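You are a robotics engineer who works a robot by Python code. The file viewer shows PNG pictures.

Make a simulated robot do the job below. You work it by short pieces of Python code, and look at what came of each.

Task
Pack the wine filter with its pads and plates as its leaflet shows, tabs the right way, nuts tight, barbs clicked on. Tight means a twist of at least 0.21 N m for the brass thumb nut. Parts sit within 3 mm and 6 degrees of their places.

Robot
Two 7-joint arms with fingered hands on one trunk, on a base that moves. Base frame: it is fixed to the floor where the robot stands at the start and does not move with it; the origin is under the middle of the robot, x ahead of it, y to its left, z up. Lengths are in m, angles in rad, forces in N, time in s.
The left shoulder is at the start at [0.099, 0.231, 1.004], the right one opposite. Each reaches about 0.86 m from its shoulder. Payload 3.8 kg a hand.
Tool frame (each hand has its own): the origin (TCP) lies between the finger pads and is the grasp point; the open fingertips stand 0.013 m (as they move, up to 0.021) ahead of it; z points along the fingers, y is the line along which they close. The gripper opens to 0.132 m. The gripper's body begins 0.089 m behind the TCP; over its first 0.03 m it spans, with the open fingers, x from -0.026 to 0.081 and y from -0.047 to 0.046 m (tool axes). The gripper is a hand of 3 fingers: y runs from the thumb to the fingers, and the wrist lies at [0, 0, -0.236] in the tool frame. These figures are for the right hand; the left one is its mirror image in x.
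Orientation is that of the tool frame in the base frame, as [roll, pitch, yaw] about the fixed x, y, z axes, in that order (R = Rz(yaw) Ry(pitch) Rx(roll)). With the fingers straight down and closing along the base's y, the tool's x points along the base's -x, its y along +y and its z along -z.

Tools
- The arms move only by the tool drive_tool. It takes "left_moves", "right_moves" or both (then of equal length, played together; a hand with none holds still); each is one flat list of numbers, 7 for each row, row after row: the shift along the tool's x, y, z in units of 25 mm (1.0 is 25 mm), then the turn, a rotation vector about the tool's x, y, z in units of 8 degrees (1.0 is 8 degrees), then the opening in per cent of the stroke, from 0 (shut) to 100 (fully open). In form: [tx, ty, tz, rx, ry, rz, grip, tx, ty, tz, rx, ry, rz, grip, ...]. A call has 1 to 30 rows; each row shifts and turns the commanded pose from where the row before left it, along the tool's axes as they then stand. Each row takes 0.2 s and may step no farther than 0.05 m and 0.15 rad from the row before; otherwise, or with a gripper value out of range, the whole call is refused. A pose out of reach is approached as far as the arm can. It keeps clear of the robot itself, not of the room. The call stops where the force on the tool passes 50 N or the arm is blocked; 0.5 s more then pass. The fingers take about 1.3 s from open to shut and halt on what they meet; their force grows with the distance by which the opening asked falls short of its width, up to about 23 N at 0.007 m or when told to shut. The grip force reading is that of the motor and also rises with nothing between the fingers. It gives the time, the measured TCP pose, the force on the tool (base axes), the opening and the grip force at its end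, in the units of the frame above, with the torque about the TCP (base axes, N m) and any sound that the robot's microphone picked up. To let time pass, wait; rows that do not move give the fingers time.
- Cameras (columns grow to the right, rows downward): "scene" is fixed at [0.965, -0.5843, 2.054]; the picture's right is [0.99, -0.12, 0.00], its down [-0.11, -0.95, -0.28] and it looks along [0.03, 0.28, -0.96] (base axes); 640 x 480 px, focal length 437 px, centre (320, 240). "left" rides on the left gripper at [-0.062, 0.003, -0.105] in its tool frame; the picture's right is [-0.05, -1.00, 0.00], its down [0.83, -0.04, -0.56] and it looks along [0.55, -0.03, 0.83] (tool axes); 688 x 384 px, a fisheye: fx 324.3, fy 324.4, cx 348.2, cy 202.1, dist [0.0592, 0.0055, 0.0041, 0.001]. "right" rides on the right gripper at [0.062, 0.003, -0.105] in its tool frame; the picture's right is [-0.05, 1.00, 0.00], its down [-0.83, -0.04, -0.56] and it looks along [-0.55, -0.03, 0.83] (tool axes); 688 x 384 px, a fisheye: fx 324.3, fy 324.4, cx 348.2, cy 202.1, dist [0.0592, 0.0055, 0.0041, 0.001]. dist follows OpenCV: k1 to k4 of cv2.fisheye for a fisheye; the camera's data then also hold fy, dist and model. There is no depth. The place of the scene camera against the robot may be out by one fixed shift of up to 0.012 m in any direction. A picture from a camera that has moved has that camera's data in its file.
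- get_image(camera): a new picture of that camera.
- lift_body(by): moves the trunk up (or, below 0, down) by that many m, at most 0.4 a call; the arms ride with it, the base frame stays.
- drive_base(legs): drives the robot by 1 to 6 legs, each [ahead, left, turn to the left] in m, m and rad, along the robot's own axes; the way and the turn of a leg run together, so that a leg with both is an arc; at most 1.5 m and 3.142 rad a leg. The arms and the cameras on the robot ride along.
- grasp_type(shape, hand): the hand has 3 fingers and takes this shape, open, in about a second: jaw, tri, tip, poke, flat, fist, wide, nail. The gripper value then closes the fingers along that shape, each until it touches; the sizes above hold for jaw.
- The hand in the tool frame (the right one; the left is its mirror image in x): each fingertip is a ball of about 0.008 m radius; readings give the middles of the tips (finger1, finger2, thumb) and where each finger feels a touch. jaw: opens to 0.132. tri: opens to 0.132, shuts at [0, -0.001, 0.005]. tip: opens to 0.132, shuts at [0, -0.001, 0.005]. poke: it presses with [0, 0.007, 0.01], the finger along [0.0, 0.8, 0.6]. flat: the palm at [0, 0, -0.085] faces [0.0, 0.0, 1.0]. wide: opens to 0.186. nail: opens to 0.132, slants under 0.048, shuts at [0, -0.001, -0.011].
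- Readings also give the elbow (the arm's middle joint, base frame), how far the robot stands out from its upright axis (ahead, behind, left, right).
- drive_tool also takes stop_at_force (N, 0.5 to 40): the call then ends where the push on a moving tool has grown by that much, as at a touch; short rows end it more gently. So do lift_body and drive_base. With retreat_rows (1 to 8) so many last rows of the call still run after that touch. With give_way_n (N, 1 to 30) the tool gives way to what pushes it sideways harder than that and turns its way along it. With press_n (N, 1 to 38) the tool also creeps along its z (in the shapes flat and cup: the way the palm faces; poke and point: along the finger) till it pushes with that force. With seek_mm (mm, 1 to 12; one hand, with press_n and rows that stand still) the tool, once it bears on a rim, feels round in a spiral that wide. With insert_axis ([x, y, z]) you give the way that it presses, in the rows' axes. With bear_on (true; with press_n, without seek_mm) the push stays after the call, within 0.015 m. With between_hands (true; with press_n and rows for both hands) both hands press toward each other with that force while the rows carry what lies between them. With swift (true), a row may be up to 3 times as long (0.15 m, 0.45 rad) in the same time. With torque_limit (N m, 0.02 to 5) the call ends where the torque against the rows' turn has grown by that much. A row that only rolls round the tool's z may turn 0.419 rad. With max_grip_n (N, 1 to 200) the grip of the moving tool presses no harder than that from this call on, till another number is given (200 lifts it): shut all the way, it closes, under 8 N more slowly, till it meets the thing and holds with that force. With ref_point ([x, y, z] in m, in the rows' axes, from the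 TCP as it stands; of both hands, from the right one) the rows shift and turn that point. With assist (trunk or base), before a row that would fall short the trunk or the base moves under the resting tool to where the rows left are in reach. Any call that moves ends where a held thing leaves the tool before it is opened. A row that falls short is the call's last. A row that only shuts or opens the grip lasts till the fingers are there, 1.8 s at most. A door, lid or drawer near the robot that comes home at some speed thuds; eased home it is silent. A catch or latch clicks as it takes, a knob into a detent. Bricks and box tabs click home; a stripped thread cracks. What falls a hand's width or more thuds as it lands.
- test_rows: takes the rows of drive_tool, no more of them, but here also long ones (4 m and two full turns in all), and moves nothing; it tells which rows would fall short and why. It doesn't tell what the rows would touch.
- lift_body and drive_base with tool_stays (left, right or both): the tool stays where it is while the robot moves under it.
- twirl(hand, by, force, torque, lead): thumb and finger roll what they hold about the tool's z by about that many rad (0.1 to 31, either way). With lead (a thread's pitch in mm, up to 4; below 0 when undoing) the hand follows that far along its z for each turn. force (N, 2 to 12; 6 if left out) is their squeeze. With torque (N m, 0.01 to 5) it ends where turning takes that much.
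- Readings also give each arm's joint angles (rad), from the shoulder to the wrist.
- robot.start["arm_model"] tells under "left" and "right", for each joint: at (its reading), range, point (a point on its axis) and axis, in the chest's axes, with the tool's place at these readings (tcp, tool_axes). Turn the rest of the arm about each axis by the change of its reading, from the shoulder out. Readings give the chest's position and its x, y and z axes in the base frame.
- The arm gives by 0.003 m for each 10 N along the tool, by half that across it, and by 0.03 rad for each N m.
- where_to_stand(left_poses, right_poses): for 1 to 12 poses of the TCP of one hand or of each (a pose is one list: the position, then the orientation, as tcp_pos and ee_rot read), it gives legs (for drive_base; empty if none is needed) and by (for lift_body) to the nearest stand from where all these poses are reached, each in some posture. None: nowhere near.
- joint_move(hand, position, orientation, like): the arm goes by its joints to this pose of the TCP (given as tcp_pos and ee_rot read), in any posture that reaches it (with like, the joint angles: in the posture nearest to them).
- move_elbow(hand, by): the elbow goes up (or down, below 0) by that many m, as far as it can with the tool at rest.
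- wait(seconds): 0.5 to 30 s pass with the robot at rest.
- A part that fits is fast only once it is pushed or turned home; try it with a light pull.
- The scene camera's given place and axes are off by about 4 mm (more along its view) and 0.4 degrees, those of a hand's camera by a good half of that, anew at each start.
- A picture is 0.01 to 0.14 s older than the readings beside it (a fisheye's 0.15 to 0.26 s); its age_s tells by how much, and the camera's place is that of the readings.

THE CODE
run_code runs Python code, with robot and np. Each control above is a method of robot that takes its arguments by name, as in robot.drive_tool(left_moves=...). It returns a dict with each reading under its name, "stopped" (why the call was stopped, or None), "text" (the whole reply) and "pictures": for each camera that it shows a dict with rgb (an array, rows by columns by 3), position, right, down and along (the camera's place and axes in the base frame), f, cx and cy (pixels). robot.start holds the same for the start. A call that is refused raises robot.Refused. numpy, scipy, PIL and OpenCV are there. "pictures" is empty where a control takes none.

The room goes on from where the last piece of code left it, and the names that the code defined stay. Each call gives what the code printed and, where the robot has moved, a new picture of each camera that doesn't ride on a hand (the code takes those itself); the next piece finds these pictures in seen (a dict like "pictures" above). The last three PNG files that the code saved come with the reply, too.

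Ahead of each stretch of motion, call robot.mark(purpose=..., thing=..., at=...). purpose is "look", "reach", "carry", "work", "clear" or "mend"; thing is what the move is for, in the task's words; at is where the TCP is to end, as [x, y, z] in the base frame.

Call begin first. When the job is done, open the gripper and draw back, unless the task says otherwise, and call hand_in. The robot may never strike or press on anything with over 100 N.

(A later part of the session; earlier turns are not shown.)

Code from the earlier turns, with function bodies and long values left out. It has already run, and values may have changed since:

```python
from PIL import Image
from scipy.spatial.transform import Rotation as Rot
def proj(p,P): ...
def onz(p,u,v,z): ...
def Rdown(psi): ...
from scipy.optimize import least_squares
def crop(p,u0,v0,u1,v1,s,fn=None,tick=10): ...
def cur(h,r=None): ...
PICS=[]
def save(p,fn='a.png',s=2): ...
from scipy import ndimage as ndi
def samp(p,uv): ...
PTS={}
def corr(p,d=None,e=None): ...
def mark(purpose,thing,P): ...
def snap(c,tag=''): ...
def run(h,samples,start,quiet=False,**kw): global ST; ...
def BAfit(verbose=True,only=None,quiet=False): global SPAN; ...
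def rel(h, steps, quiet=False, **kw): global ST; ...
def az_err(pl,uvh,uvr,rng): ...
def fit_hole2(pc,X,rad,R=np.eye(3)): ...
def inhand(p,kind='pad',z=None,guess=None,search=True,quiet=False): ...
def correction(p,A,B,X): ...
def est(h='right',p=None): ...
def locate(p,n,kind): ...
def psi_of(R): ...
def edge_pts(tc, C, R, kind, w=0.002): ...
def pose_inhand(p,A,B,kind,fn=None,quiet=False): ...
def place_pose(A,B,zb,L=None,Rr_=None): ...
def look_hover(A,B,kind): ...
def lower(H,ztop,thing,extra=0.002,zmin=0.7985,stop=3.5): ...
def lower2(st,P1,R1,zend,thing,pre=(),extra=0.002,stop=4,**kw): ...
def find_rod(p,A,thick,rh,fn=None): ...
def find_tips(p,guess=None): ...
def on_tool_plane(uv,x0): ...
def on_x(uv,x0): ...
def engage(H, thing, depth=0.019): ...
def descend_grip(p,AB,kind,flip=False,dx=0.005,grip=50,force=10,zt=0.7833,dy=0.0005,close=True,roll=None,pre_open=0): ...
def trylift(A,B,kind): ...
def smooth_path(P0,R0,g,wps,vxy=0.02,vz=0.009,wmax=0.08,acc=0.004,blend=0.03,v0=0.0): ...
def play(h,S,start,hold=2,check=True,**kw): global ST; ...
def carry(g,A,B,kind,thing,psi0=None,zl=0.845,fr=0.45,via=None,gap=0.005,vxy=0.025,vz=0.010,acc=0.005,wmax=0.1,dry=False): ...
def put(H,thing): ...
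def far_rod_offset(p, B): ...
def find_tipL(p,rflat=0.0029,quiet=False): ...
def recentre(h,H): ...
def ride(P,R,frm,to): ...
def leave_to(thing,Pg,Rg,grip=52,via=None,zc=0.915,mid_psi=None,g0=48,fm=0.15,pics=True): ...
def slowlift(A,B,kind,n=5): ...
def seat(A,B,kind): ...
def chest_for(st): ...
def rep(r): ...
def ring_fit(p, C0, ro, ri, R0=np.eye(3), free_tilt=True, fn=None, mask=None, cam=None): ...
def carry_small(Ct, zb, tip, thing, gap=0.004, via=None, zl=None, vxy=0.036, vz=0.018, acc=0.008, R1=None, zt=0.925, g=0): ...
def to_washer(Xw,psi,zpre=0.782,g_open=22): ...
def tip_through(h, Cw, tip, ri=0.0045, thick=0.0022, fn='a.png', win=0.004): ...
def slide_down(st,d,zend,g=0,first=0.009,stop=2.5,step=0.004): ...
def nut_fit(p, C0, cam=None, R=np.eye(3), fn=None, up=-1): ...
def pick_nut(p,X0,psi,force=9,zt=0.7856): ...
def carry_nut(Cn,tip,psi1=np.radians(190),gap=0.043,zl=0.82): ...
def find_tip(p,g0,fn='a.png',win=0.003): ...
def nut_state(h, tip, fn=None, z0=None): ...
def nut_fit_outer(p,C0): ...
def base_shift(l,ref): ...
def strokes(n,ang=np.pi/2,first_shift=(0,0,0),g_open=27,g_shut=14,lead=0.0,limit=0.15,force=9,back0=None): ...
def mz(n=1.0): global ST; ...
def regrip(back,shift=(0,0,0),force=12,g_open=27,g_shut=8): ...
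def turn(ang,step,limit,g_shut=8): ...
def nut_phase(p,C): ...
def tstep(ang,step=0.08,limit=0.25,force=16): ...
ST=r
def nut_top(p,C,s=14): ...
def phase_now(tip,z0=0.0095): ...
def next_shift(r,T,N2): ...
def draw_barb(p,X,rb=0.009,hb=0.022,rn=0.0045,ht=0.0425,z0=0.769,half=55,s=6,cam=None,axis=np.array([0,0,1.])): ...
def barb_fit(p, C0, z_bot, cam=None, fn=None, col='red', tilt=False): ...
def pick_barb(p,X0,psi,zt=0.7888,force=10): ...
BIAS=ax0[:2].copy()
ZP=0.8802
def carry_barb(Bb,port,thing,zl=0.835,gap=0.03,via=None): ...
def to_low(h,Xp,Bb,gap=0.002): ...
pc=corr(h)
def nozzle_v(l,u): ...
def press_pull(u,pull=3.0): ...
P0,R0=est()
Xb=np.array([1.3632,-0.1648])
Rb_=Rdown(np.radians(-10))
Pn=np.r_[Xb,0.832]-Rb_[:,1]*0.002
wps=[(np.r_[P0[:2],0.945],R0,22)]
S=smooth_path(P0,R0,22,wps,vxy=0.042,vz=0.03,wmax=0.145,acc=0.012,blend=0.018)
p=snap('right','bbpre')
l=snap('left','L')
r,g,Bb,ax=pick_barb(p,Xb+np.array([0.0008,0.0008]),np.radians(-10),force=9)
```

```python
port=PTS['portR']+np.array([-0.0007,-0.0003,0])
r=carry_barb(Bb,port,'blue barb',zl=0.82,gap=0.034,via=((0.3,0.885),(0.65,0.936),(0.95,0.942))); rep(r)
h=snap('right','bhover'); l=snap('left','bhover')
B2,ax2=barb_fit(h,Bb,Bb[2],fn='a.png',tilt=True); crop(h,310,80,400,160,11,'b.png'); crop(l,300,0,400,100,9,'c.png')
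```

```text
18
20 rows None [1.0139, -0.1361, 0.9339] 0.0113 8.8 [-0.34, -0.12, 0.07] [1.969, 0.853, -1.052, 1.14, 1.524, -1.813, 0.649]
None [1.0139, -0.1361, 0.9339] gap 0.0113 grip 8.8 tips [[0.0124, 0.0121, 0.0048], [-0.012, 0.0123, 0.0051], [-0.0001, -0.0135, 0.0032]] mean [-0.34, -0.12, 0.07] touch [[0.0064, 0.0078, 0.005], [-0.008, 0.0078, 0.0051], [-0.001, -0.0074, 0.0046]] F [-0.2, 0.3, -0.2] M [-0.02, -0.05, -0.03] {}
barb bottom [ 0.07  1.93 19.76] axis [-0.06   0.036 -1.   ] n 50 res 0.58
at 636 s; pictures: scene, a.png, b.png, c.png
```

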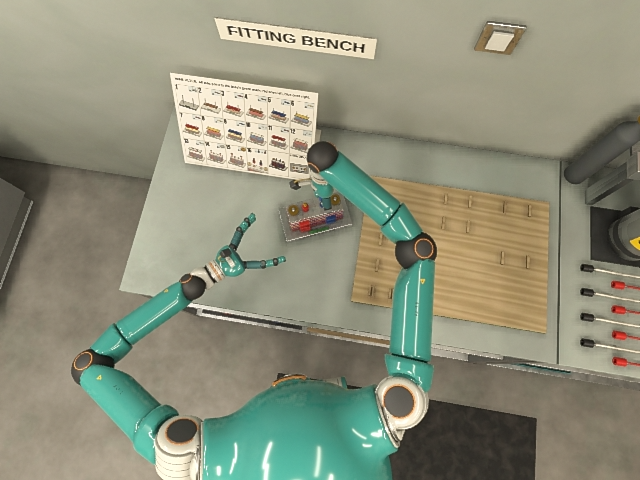

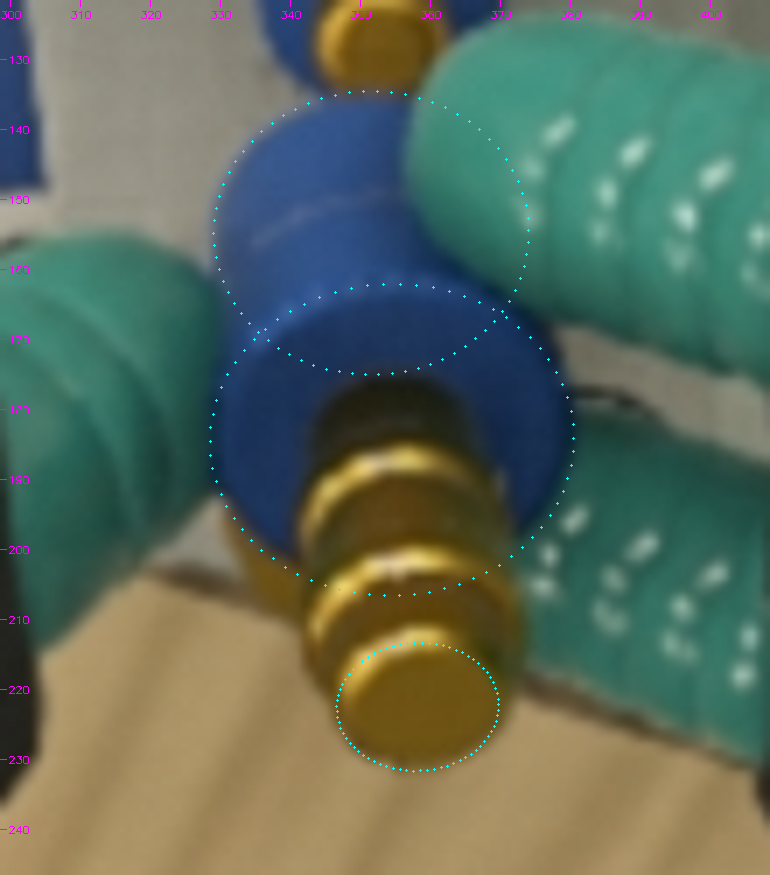

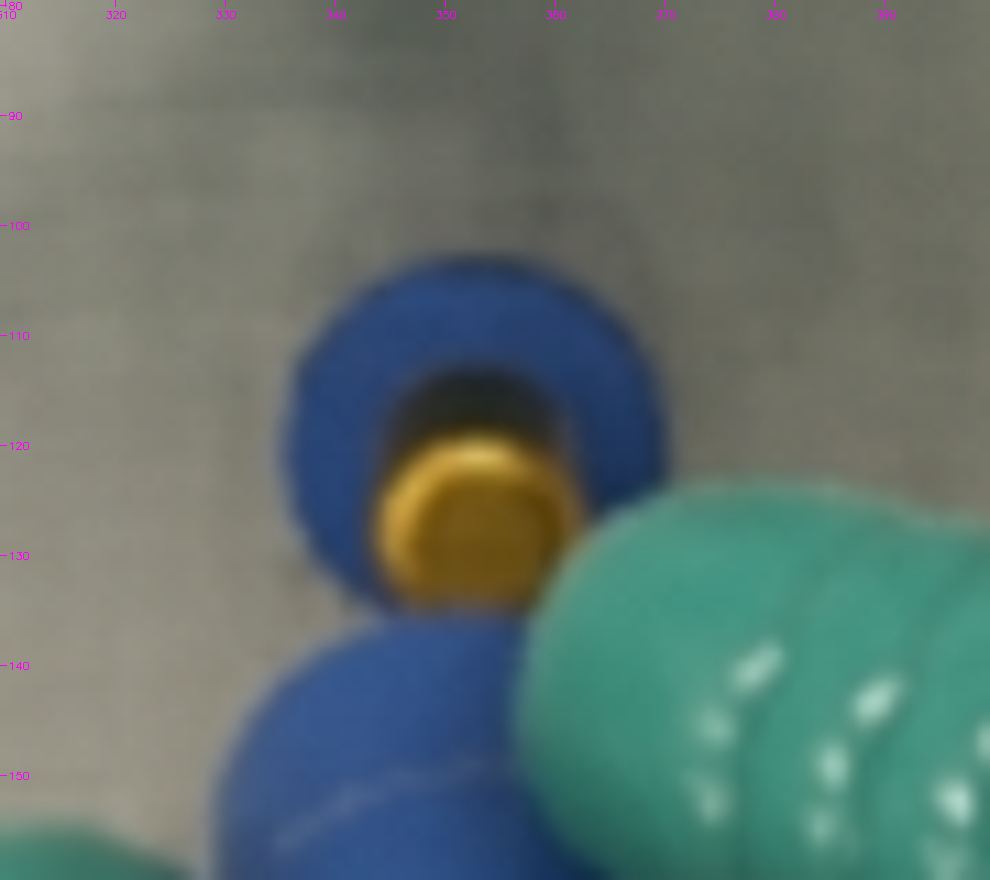

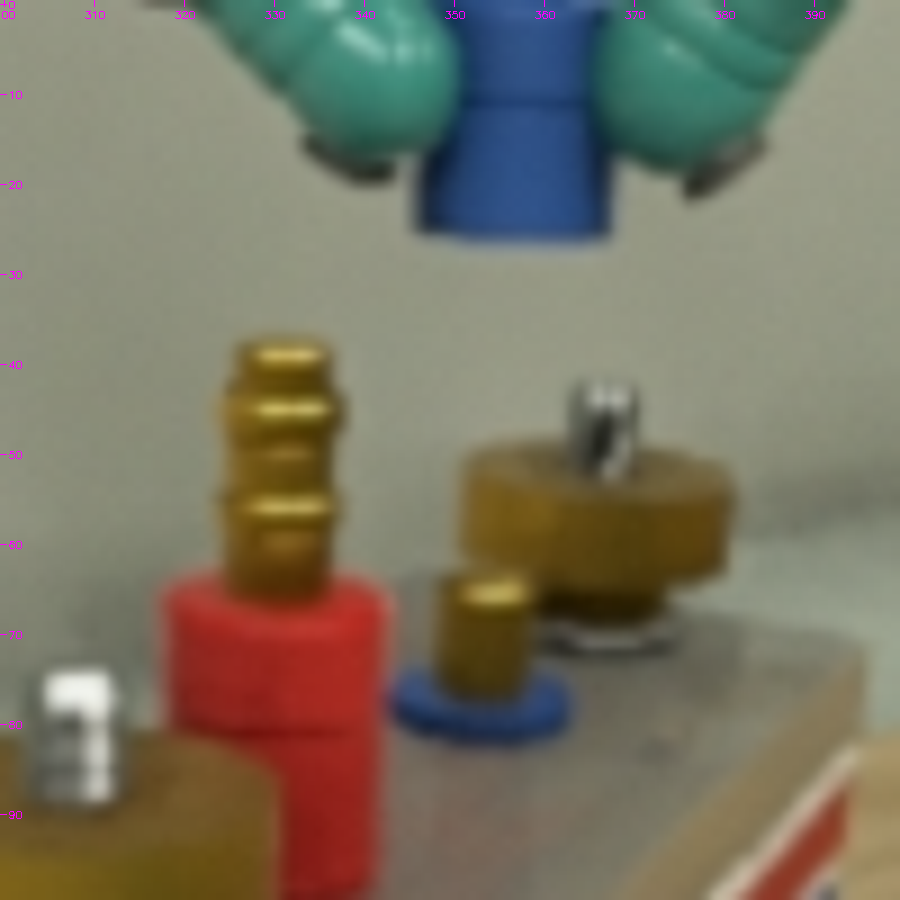

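```python
pc=corr(h); Xp=onz(pc,353.1,128.0,ZP); Xq=onz(pc,352.7,120.0,0.869); print(Xp,Xq,port)
Xp=np.r_[((Xp+Xq)/2)[:2],ZP]; Bb=B2.copy()
a=np.r_[(ax2[:2]-BIAS)*0.9,-1]; a/=np.linalg.norm(a)
st=(pc['TP'],pc['TR']); R1=Rdown(psi_of(st[1])); aw=R1@a; R1=Rot.from_rotvec(np.cross(aw,[0,0,1.])).as_matrix()@R1; print(R1@a)
P1=Xp-R1@Bb+[0,0,0.002]; S=[]; rv=Rot.from_matrix(st[1].T@R1).as_rotvec()
for f in (0.1,0.3,0.55,0.8,0.95,1,1,1):
    k=min(f*1.8,1); Q=st[0]+(P1-st[0])*k; Q[2]=st[0][2]+(P1[2]-st[0][2])*f; S.append((Q,st[1]@Rot.from_rotvec(rv*k).as_matrix(),0))
r=run('right',S,st,quiet=True); rep(r)
h=snap('right','blow'); l=snap('left','blow'); pc=corr(h); st=(pc['TP'],pc['TR']); B3,ax3=barb_fit(h,Bb,Bb[2],tilt=True)
print('barb bottom - port',np.round((pc['TP']+pc['TR']@B3-Xp)*1000,2))
crop(l,325,15,390,95,12,'a.png'); crop(h,290,80,410,210,7,'b.png')
```

```text
[ 1.0145 -0.1337  0.8802] [ 1.0142 -0.1338  0.869 ] [ 1.0153 -0.1335  0.8802]
[0. 0. 1.]
None [1.0156, -0.1352, 0.9023] gap 0.012 grip 9.2 tips [[0.0124, 0.0121, 0.0048], [-0.0115, 0.0117, 0.0033], [-0.0001, -0.0135, 0.0032]] mean [-0.16, 0.0, -0.17] touch [[0.0065, 0.0082, 0.0045], [-0.0079, 0.0081, 0.0051], [-0.0009, -0.0075, 0.0046]] F [-0.3, 0.1, -1.0] M [0.0, 0.02, -0.03] {}
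barb bottom [-0.25  2.06 19.76] axis [-0.033  0.026 -1.   ] n 48 res 0.79
barb bottom - port [2.24 0.97 2.24]
at 638 s; pictures: scene, a.png, b.png
```

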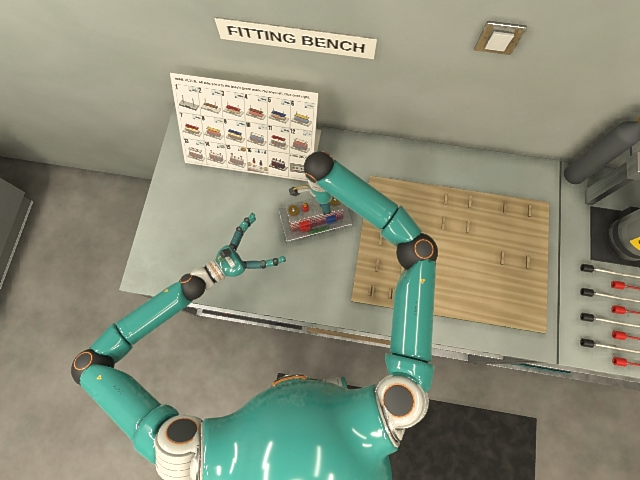

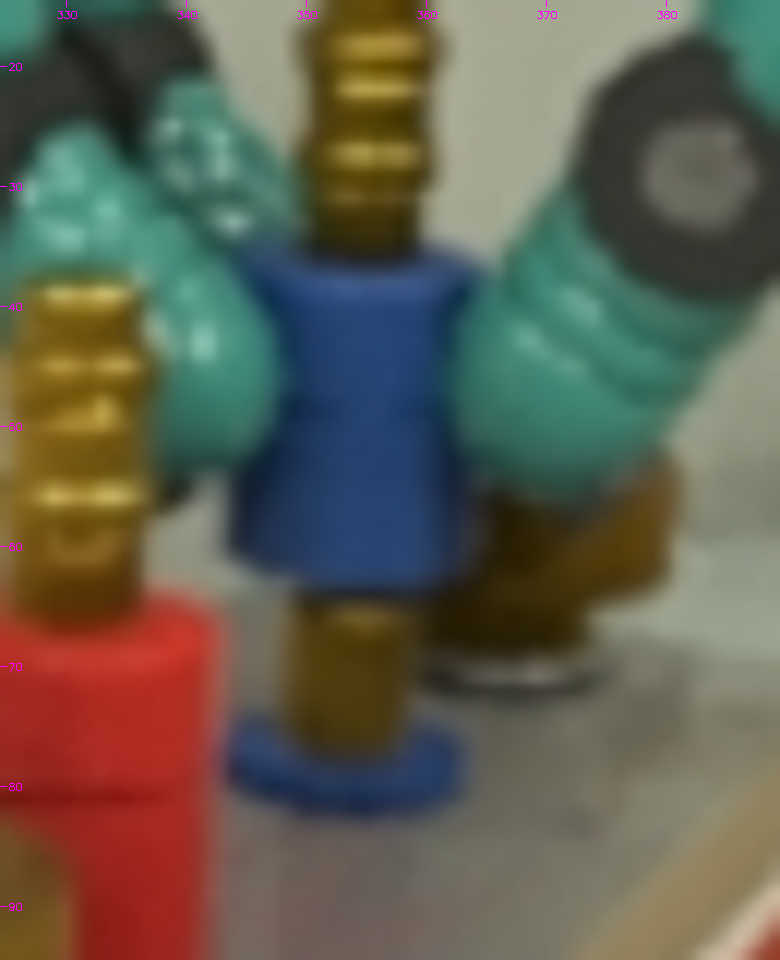

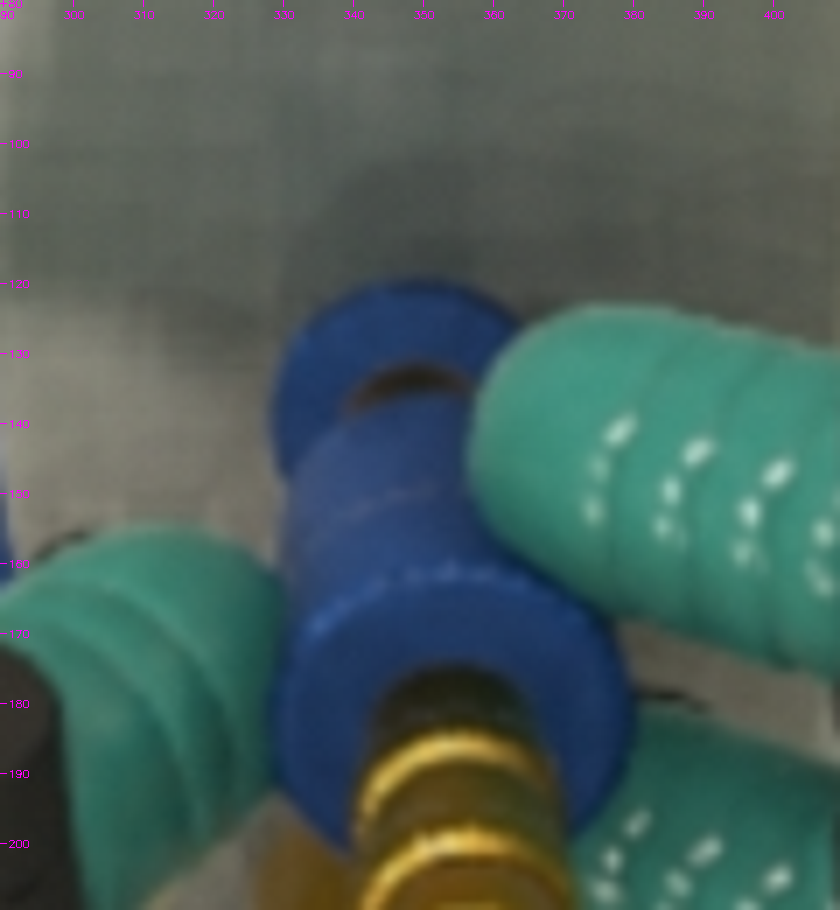

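```python
def ring_centre(p,X0,z,rad,a0,a1):
    pc=corr(p); TR=pc['TR']; C=np.r_[X0[:2],z]
    for w in (0.003,0.0015,0.001):
        P=[]
        for a in np.radians(np.arange(a0,a1,4)):
            d=TR@np.array([np.cos(a),np.sin(a),0]); d[2]=0; d/=np.linalg.norm(d); tt=np.arange(-w,w,0.00004); X=C+np.outer(rad+tt,d); s=samp(pc,proj(pc,X)); b=ndi.gaussian_filter1d(s[:,2]-s[:,0],3); j=np.gradient(b)[3:-3].argmin()+3; P.append(X[j])
        P=np.array(P); s=least_squares(lambda x:(np.linalg.norm(P[:,:2]-C[:2]-x,axis=1)-rad)/0.0002,[0,0],loss='soft_l1',x_scale=0.001); C[:2]+=s.x
    return C,np.median(np.abs(s.fun))
hh=[x for x in PICS if x['tag']=='bhover' and x['cam']=='right'][-1]
for rad in (0.0095,0.0098,0.0101):
    c0=ring_centre(hh,Xp,0.8685,rad,-110,100); c1=ring_centre(h,Xp,0.8685,rad,-95,35); print(rad,np.round((c0[0]-Xp)*1000,2),round(c0[1],2),np.round((c1[0]-Xp)*1000,2),round(c1[1],2))
```

```text
0.0095 [  0.2   -0.04 -11.7 ] 0.41 [  1.18   0.1  -11.7 ] 0.73
0.0098 [  0.57   0.03 -11.7 ] 0.8 [  1.46   0.3  -11.7 ] 0.8
0.0101 [  0.92   0.11 -11.7 ] 1.4 [  1.76   0.51 -11.7 ] 1.03
at 638 s; pictures: none, as the robot has not moved
```

```python
P1=st[0]+[-0.0012,-0.0005,0]
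r=run('right',[(P1-[0,0,d],R1,0) for d in [0.0003]+list(np.arange(0.0014,0.0156,0.0014))],st,stop_at_force=4,max_grip_n=200,quiet=True); rep(r)
h=snap('right','bon'); l=snap('left','bon'); pc=corr(h)
B3,ax3=barb_fit(h,Bb,Bb[2],tilt=True); print('barb bottom - port',np.round((pc['TP']+pc['TR']@B3-Xp)*1000,2))
crop(l,325,15,390,95,12,'a.png'); crop(h,290,100,410,240,7,'b.png')
```

```text
stopped in row 8 (right hand): the force on the tool changed by as much as was asked; the commanded pose now lies on the row's line, as far along as the tool got [1.0149, -0.1355, 0.8953] gap 0.0106 grip 22.8 tips [[0.012, 0.0104, 0.0045], [-0.0123, 0.0123, 0.0045], [0.0003, -0.0118, 0.003]] mean None touch [[0.0068, 0.008, 0.0042], [-0.0087, 0.0091, 0.0052], [0.0002, -0.0054, 0.0028]] F [1.1, 0.6, -0.7] M [0.0, -0.03, -0.02] {}
barb bottom [-0.83  1.57 19.76] axis [-0.016  0.066 -1.   ] n 46 res 1.23
barb bottom - port [ 1.85 -0.29 -5.04]
at 640 s; pictures: scene, a.png, b.png
```

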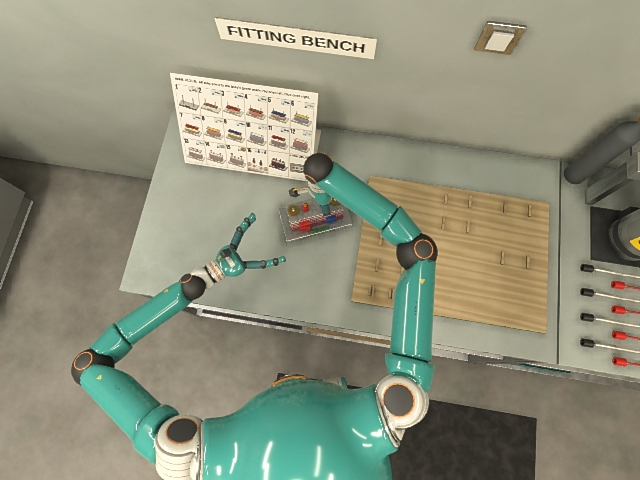

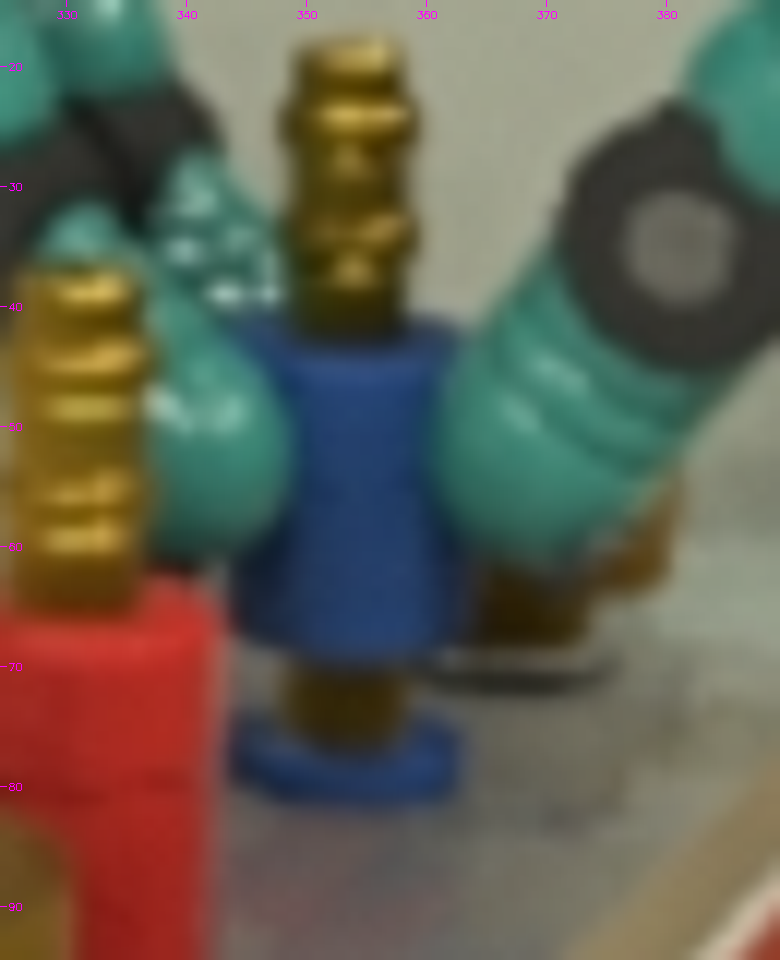

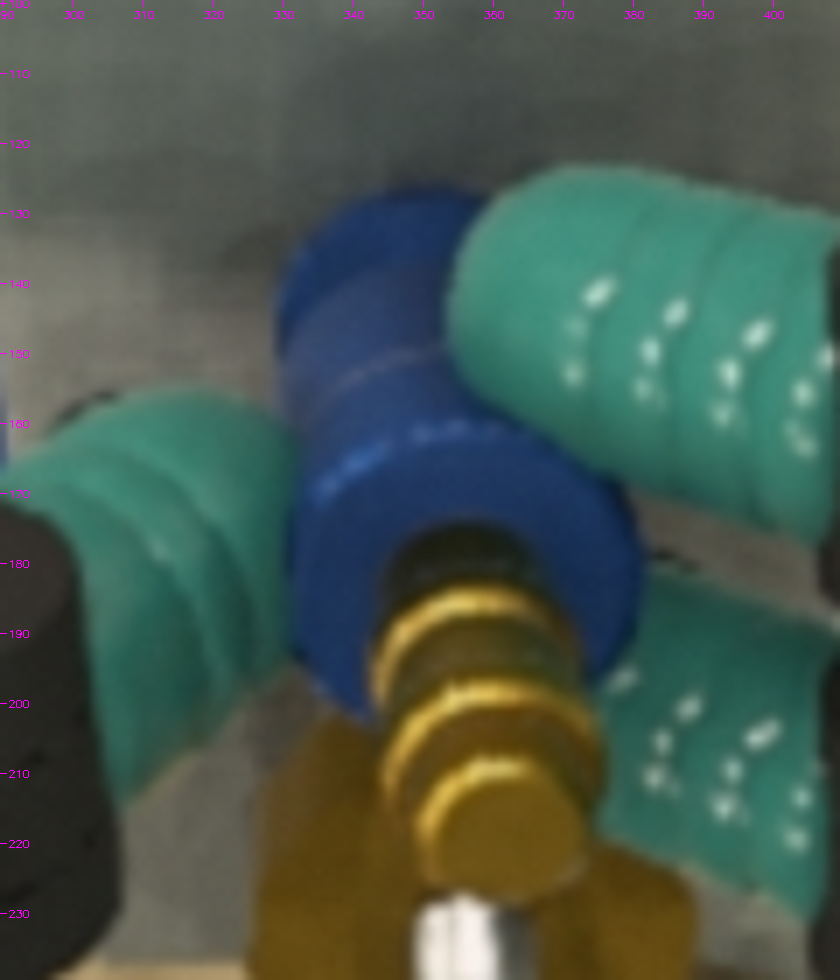

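```python
mark('work','blue barb',[pc['TP'][0],pc['TP'][1],0.887])
st=(pc['TP'],pc['TR']); P1=st[0]+[0.0,0.0002,0]
r=run('right',[(P1-[0,0,d],st[1],0) for d in np.arange(0.0013,0.0092,0.0013)],st,stop_at_force=12,quiet=True); rep(r)
h=snap('right','bon'); l=snap('left','bon'); pc=corr(h)
B3,ax3=barb_fit(h,Bb,Bb[2],tilt=True); print('barb bottom - port',np.round((pc['TP']+pc['TR']@B3-Xp)*1000,2))
crop(l,325,15,390,95,12,'a.png')
```

```text
None [1.0144, -0.1357, 0.8874] gap 0.0106 grip 23.6 tips [[0.0123, 0.0112, 0.0046], [-0.0123, 0.0123, 0.0045], [0.0003, -0.0118, 0.003]] mean None touch [[0.0058, 0.0077, 0.0052], [-0.0075, 0.0092, 0.0053], [-0.0003, -0.0074, 0.0039]] F [4.5, -1.4, 3.5] M [0.01, -0.07, 0.01] {}
barb bottom [ 0.25  1.65 19.76] axis [-0.039  0.06  -1.   ] n 46 res 1.01
barb bottom - port [  0.26  -0.43 -12.46]
at 642 s; pictures: scene, a.png
```

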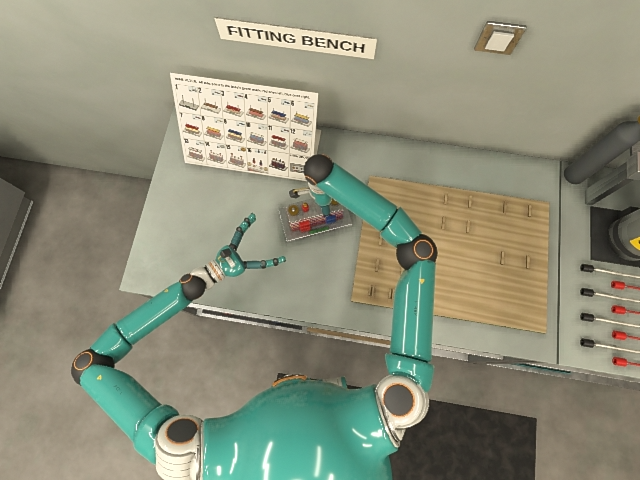

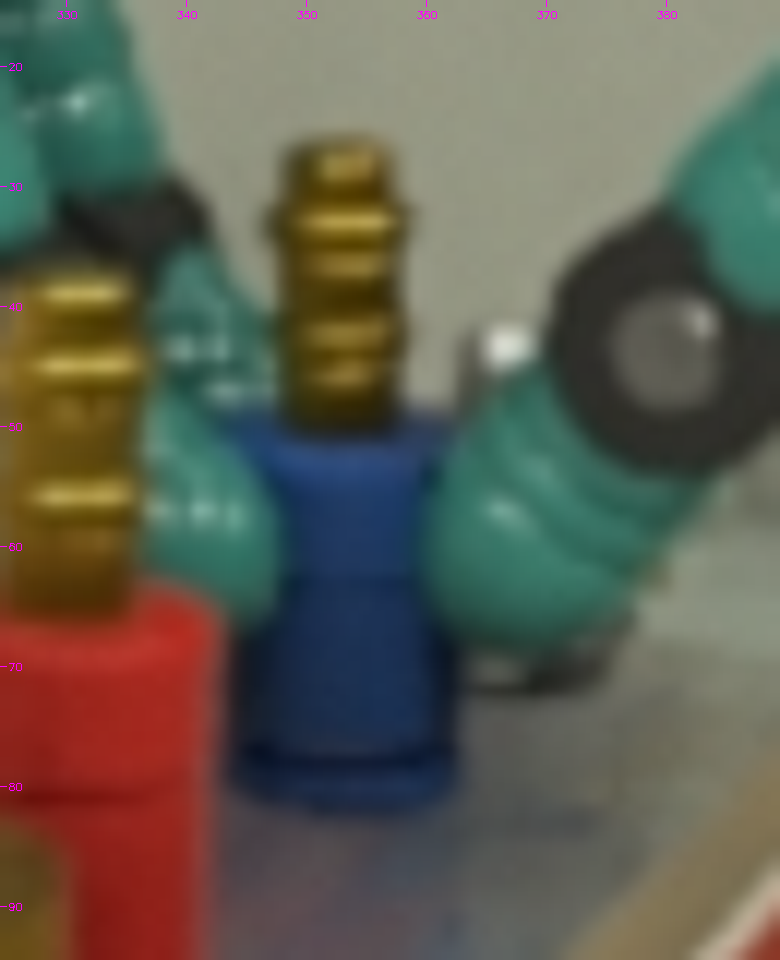

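```python
st=(pc['TP'],pc['TR']); P1=st[0]+[0.0008,-0.0002,0]
r=run('right',[(P1-[0,0,d],st[1],0) for d in np.arange(0.0006,0.0043,0.0009)],st,stop_at_force=10,quiet=True); rep(r)
l=snap('left','bon'); crop(l,325,15,390,95,12,'a.png')
```

```text
None [1.0142, -0.1354, 0.8871] gap 0.0106 grip 23.1 tips [[0.0123, 0.0112, 0.0046], [-0.0125, 0.011, 0.0047], [0.0003, -0.0118, 0.003]] mean None touch [[0.0082, 0.0071, 0.005], [-0.008, 0.0082, 0.0052], [-0.0002, -0.0068, 0.004]] F [4.3, -2.0, 7.2] M [0.02, -0.01, -0.05] {'heard': 'snap'}
at 643 s; pictures: scene, a.png
```

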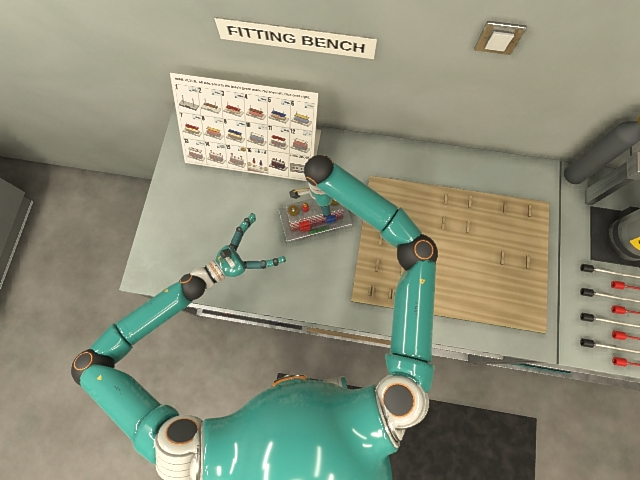

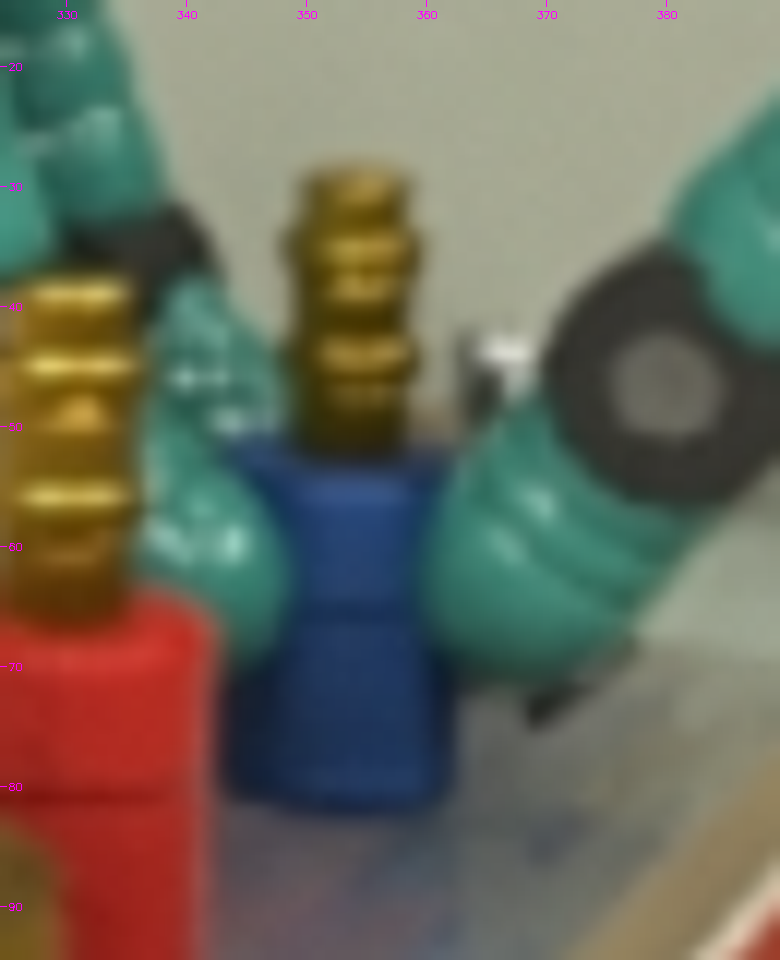

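```python
def noz(l,u,v0=20,v1=45):
    col=l['rgb'][v0:v1,u-2:u+3].astype(float).mean(1); d=col[:,0]-col[:,2]; th=(d[:4].mean()+d.max())/2; i=np.argmax(d>th)
    return round(v0+i-1+(th-d[i-1])/(d[i]-d[i-1]),2)
l1=l; R_=cur('right')[1]; F=np.array(ST['right_contact_force']); tot=0
for k in range(5):
    d=float(np.clip((F[2]+2.8)*0.0005,0.0005,0.004)); tot+=d
    v=R_.T@np.array([np.clip(F[0]*0.0002,-0.001,0.001),np.clip(F[1]*0.0002,-0.001,0.001),d])
    r=rel('right',[(*(v/2),0),(*(v/2),0),(0,0,0,0),(0,0,0,0)],quiet=True); F=np.array(r['right_mean force'])
    print('pull',round(tot*1000,1),r['right_tcp_pos'],F,r.get('heard'))
    if F[2]<-1.8 or tot>0.008: break
l2=snap('left','pp'); print(noz(l1,354),noz(l2,354))
Image.fromarray(np.hstack([crop(x,330,15,378,95,11) for x in (l1,l2)])).save('a.png')
```

```text
pull 4.0 [1.0144, -0.1353, 0.8875] [ 1.54 -0.58  0.49] None
pull 5.6 [1.0154, -0.1352, 0.887] [ 0.71 -0.62 -2.53] None
28.96 28.48
at 645 s; pictures: scene, a.png
```

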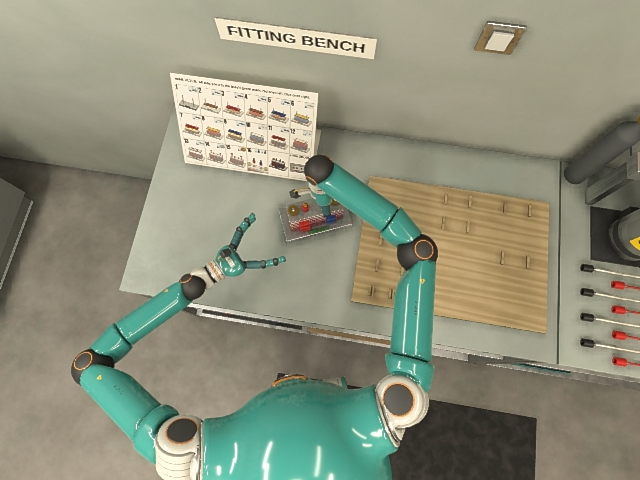

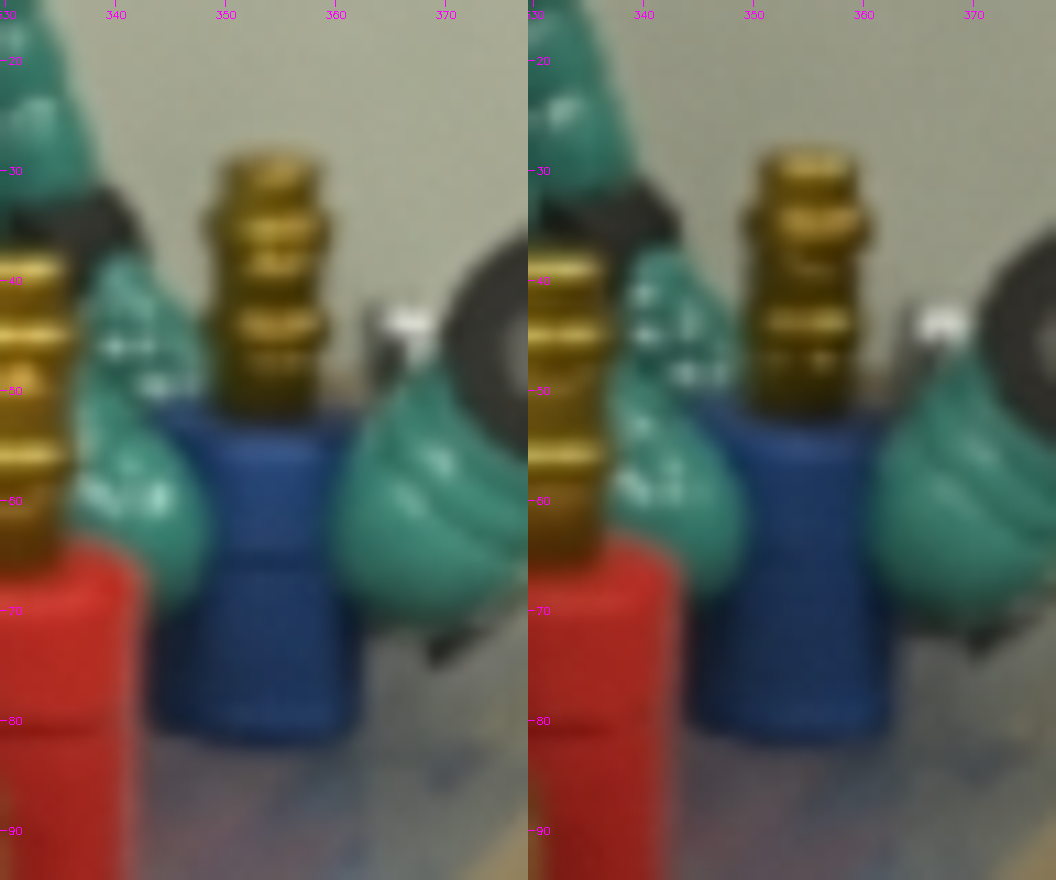

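```python
P0,R0=est()
Pe=np.array([1.13,-0.33,0.975]); Re=Rdown(np.radians(8.44))
mark('clear','wine filter',Pe)
r=rel('right',[(0,0,0.0007,24)],quiet=True,max_grip_n=10)
S=smooth_path(P0,R0,24,[(np.r_[P0[:2],0.955],R0,30),(Pe,Re,100)],vxy=0.036,vz=0.025,wmax=0.1,acc=0.01,blend=0.018)
r=play('right',S,(P0,R0),hold=3); rep(r)
l=snap('left','fin'); s=snap('scene','fin'); h=snap('right','fin')
crop(l,215,15,445,290,4,'a.png',tick=0); crop(s,270,180,365,250,12,'b.png',tick=0); save(l,'c.png')
```

```text
16 rows None [1.1295, -0.3298, 0.9753] 0.1319 0.1 [0.14, -0.31, 0.26] [1.915, 1.553, -1.0, 2.061, 1.913, -1.765, 0.942]
None [1.1295, -0.3298, 0.9753] gap 0.1319 grip 0.1 tips [[0.012, 0.0743, 0.006], [-0.0123, 0.0737, 0.0059], [-0.0006, -0.0752, 0.0043]] mean [0.14, -0.31, 0.26] touch None F [-0.7, 0.7, 0.2] M [0.0, -0.01, 0.02] {}
at 649 s; pictures: scene, a.png, b.png, c.png
```

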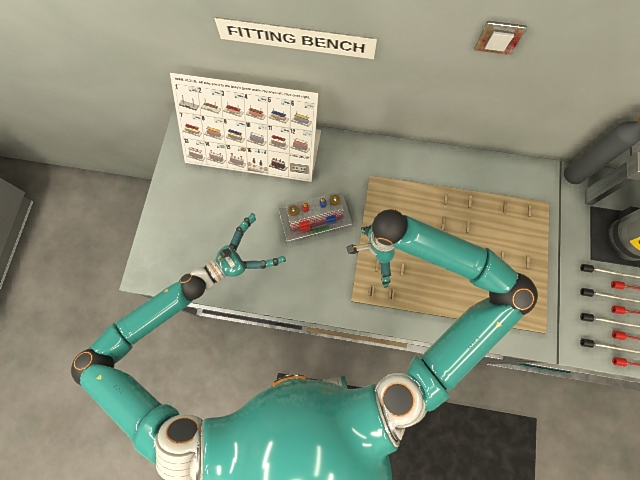

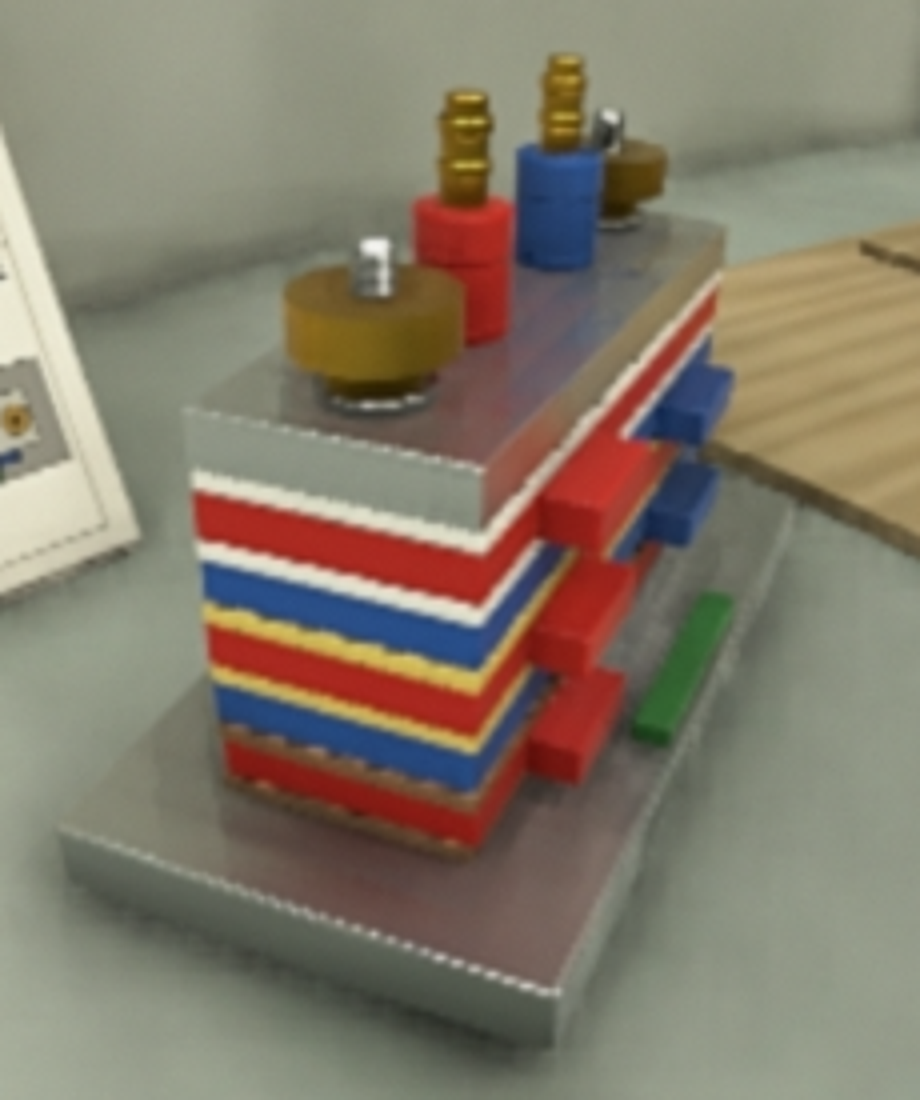

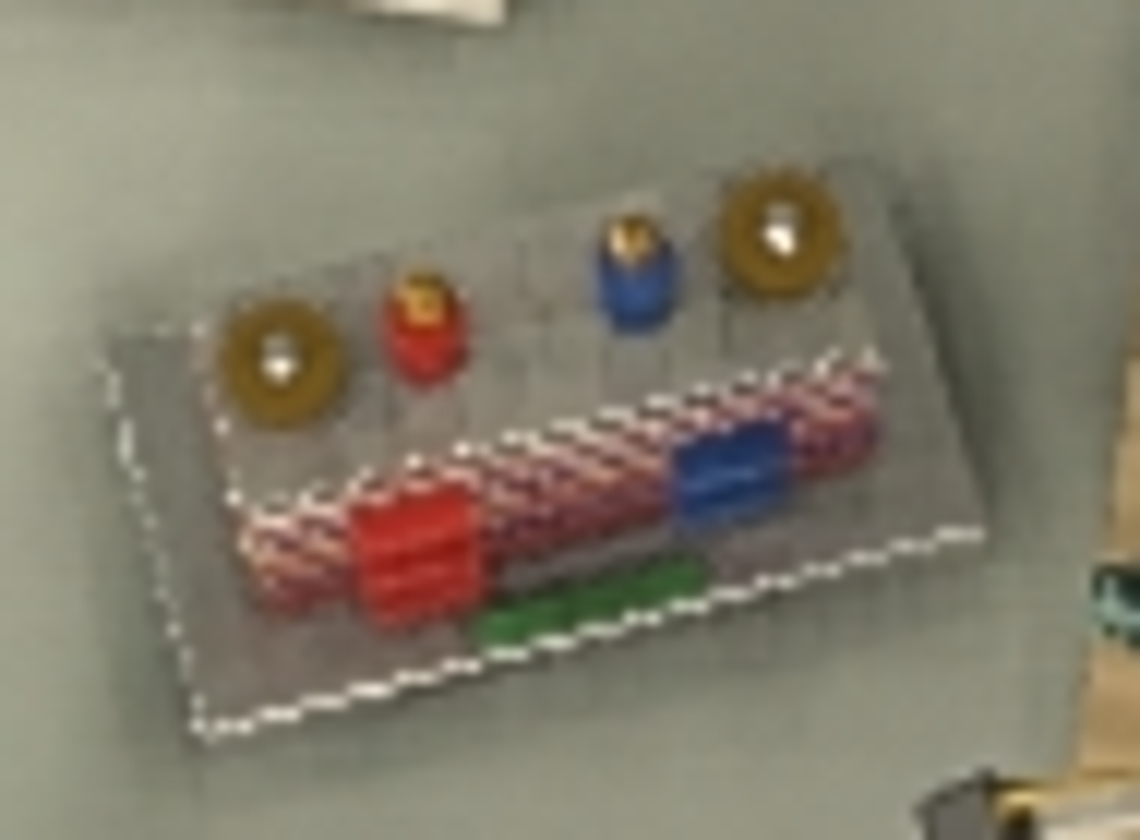

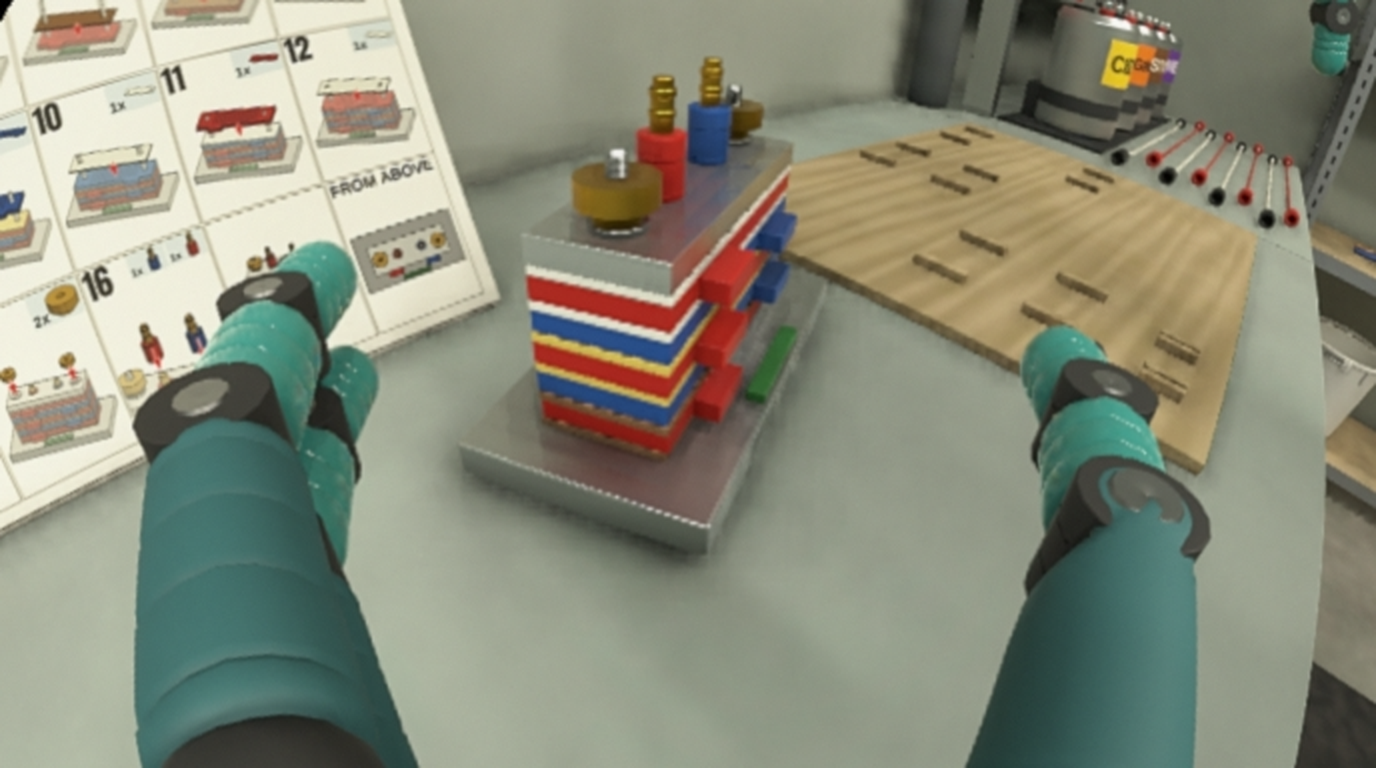

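```python
P0,R0=cur('left'); Pe=P0-R0[:,2]*0.075+[0,0,0.04]
S=smooth_path(P0,R0,100,[(Pe,R0,100)],vxy=0.03,vz=0.02,acc=0.008)
mark('clear','wine filter',Pe)
r=play('left',S,(P0,R0))
l=snap('left','end'); crop(l,240,90,440,290,5,'a.png',tick=0)
print(r['left_contact_force'],r['right_contact_force'],r.get('heard'))
```

```text
9 rows None [0.7787, -0.2588, 0.9357] 0.1319 0.1 [-0.18, -0.14, -0.19] [1.19, 1.403, -0.935, 2.098, 0.342, 0.166, 2.55]
[-0.1, -0.3, 0.0] [0.3, 0.0, -0.5] None
at 651 s; pictures: scene, a.png
```

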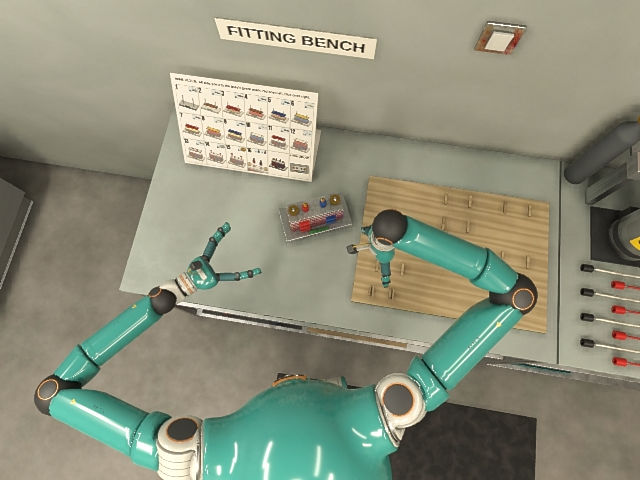

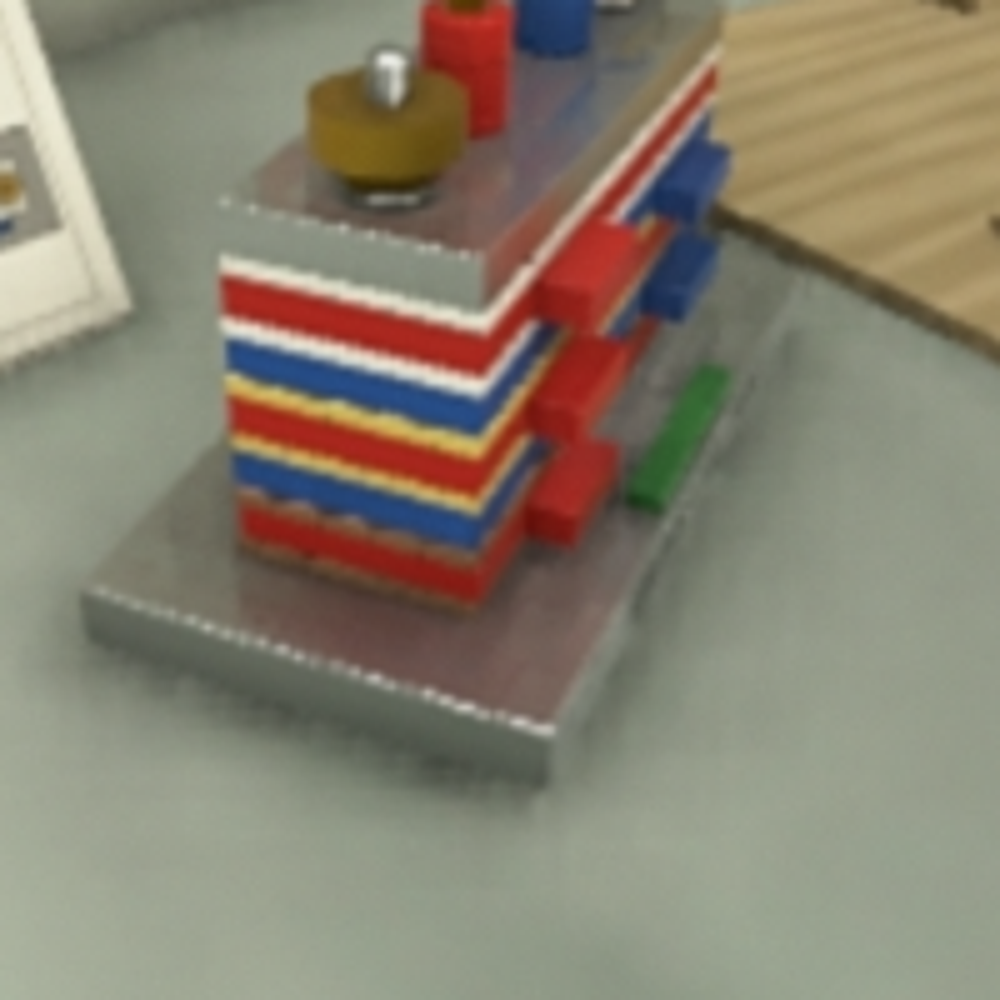

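```python
from PIL import Image
for cam in ["scene","left","right"]:
    r = robot.get_image(camera=cam)
    p = r["pictures"][cam]
    im = Image.fromarray(np.asarray(p["rgb"]).astype(np.uint8))
    im = im.resize((im.width*2, im.height*2), Image.LANCZOS)
    im.save(f"final_{cam}.png")
print(r["text"][:1500])
```

```text
taken
at 651 s; pictures: final_scene.png, final_left.png, final_right.png
```

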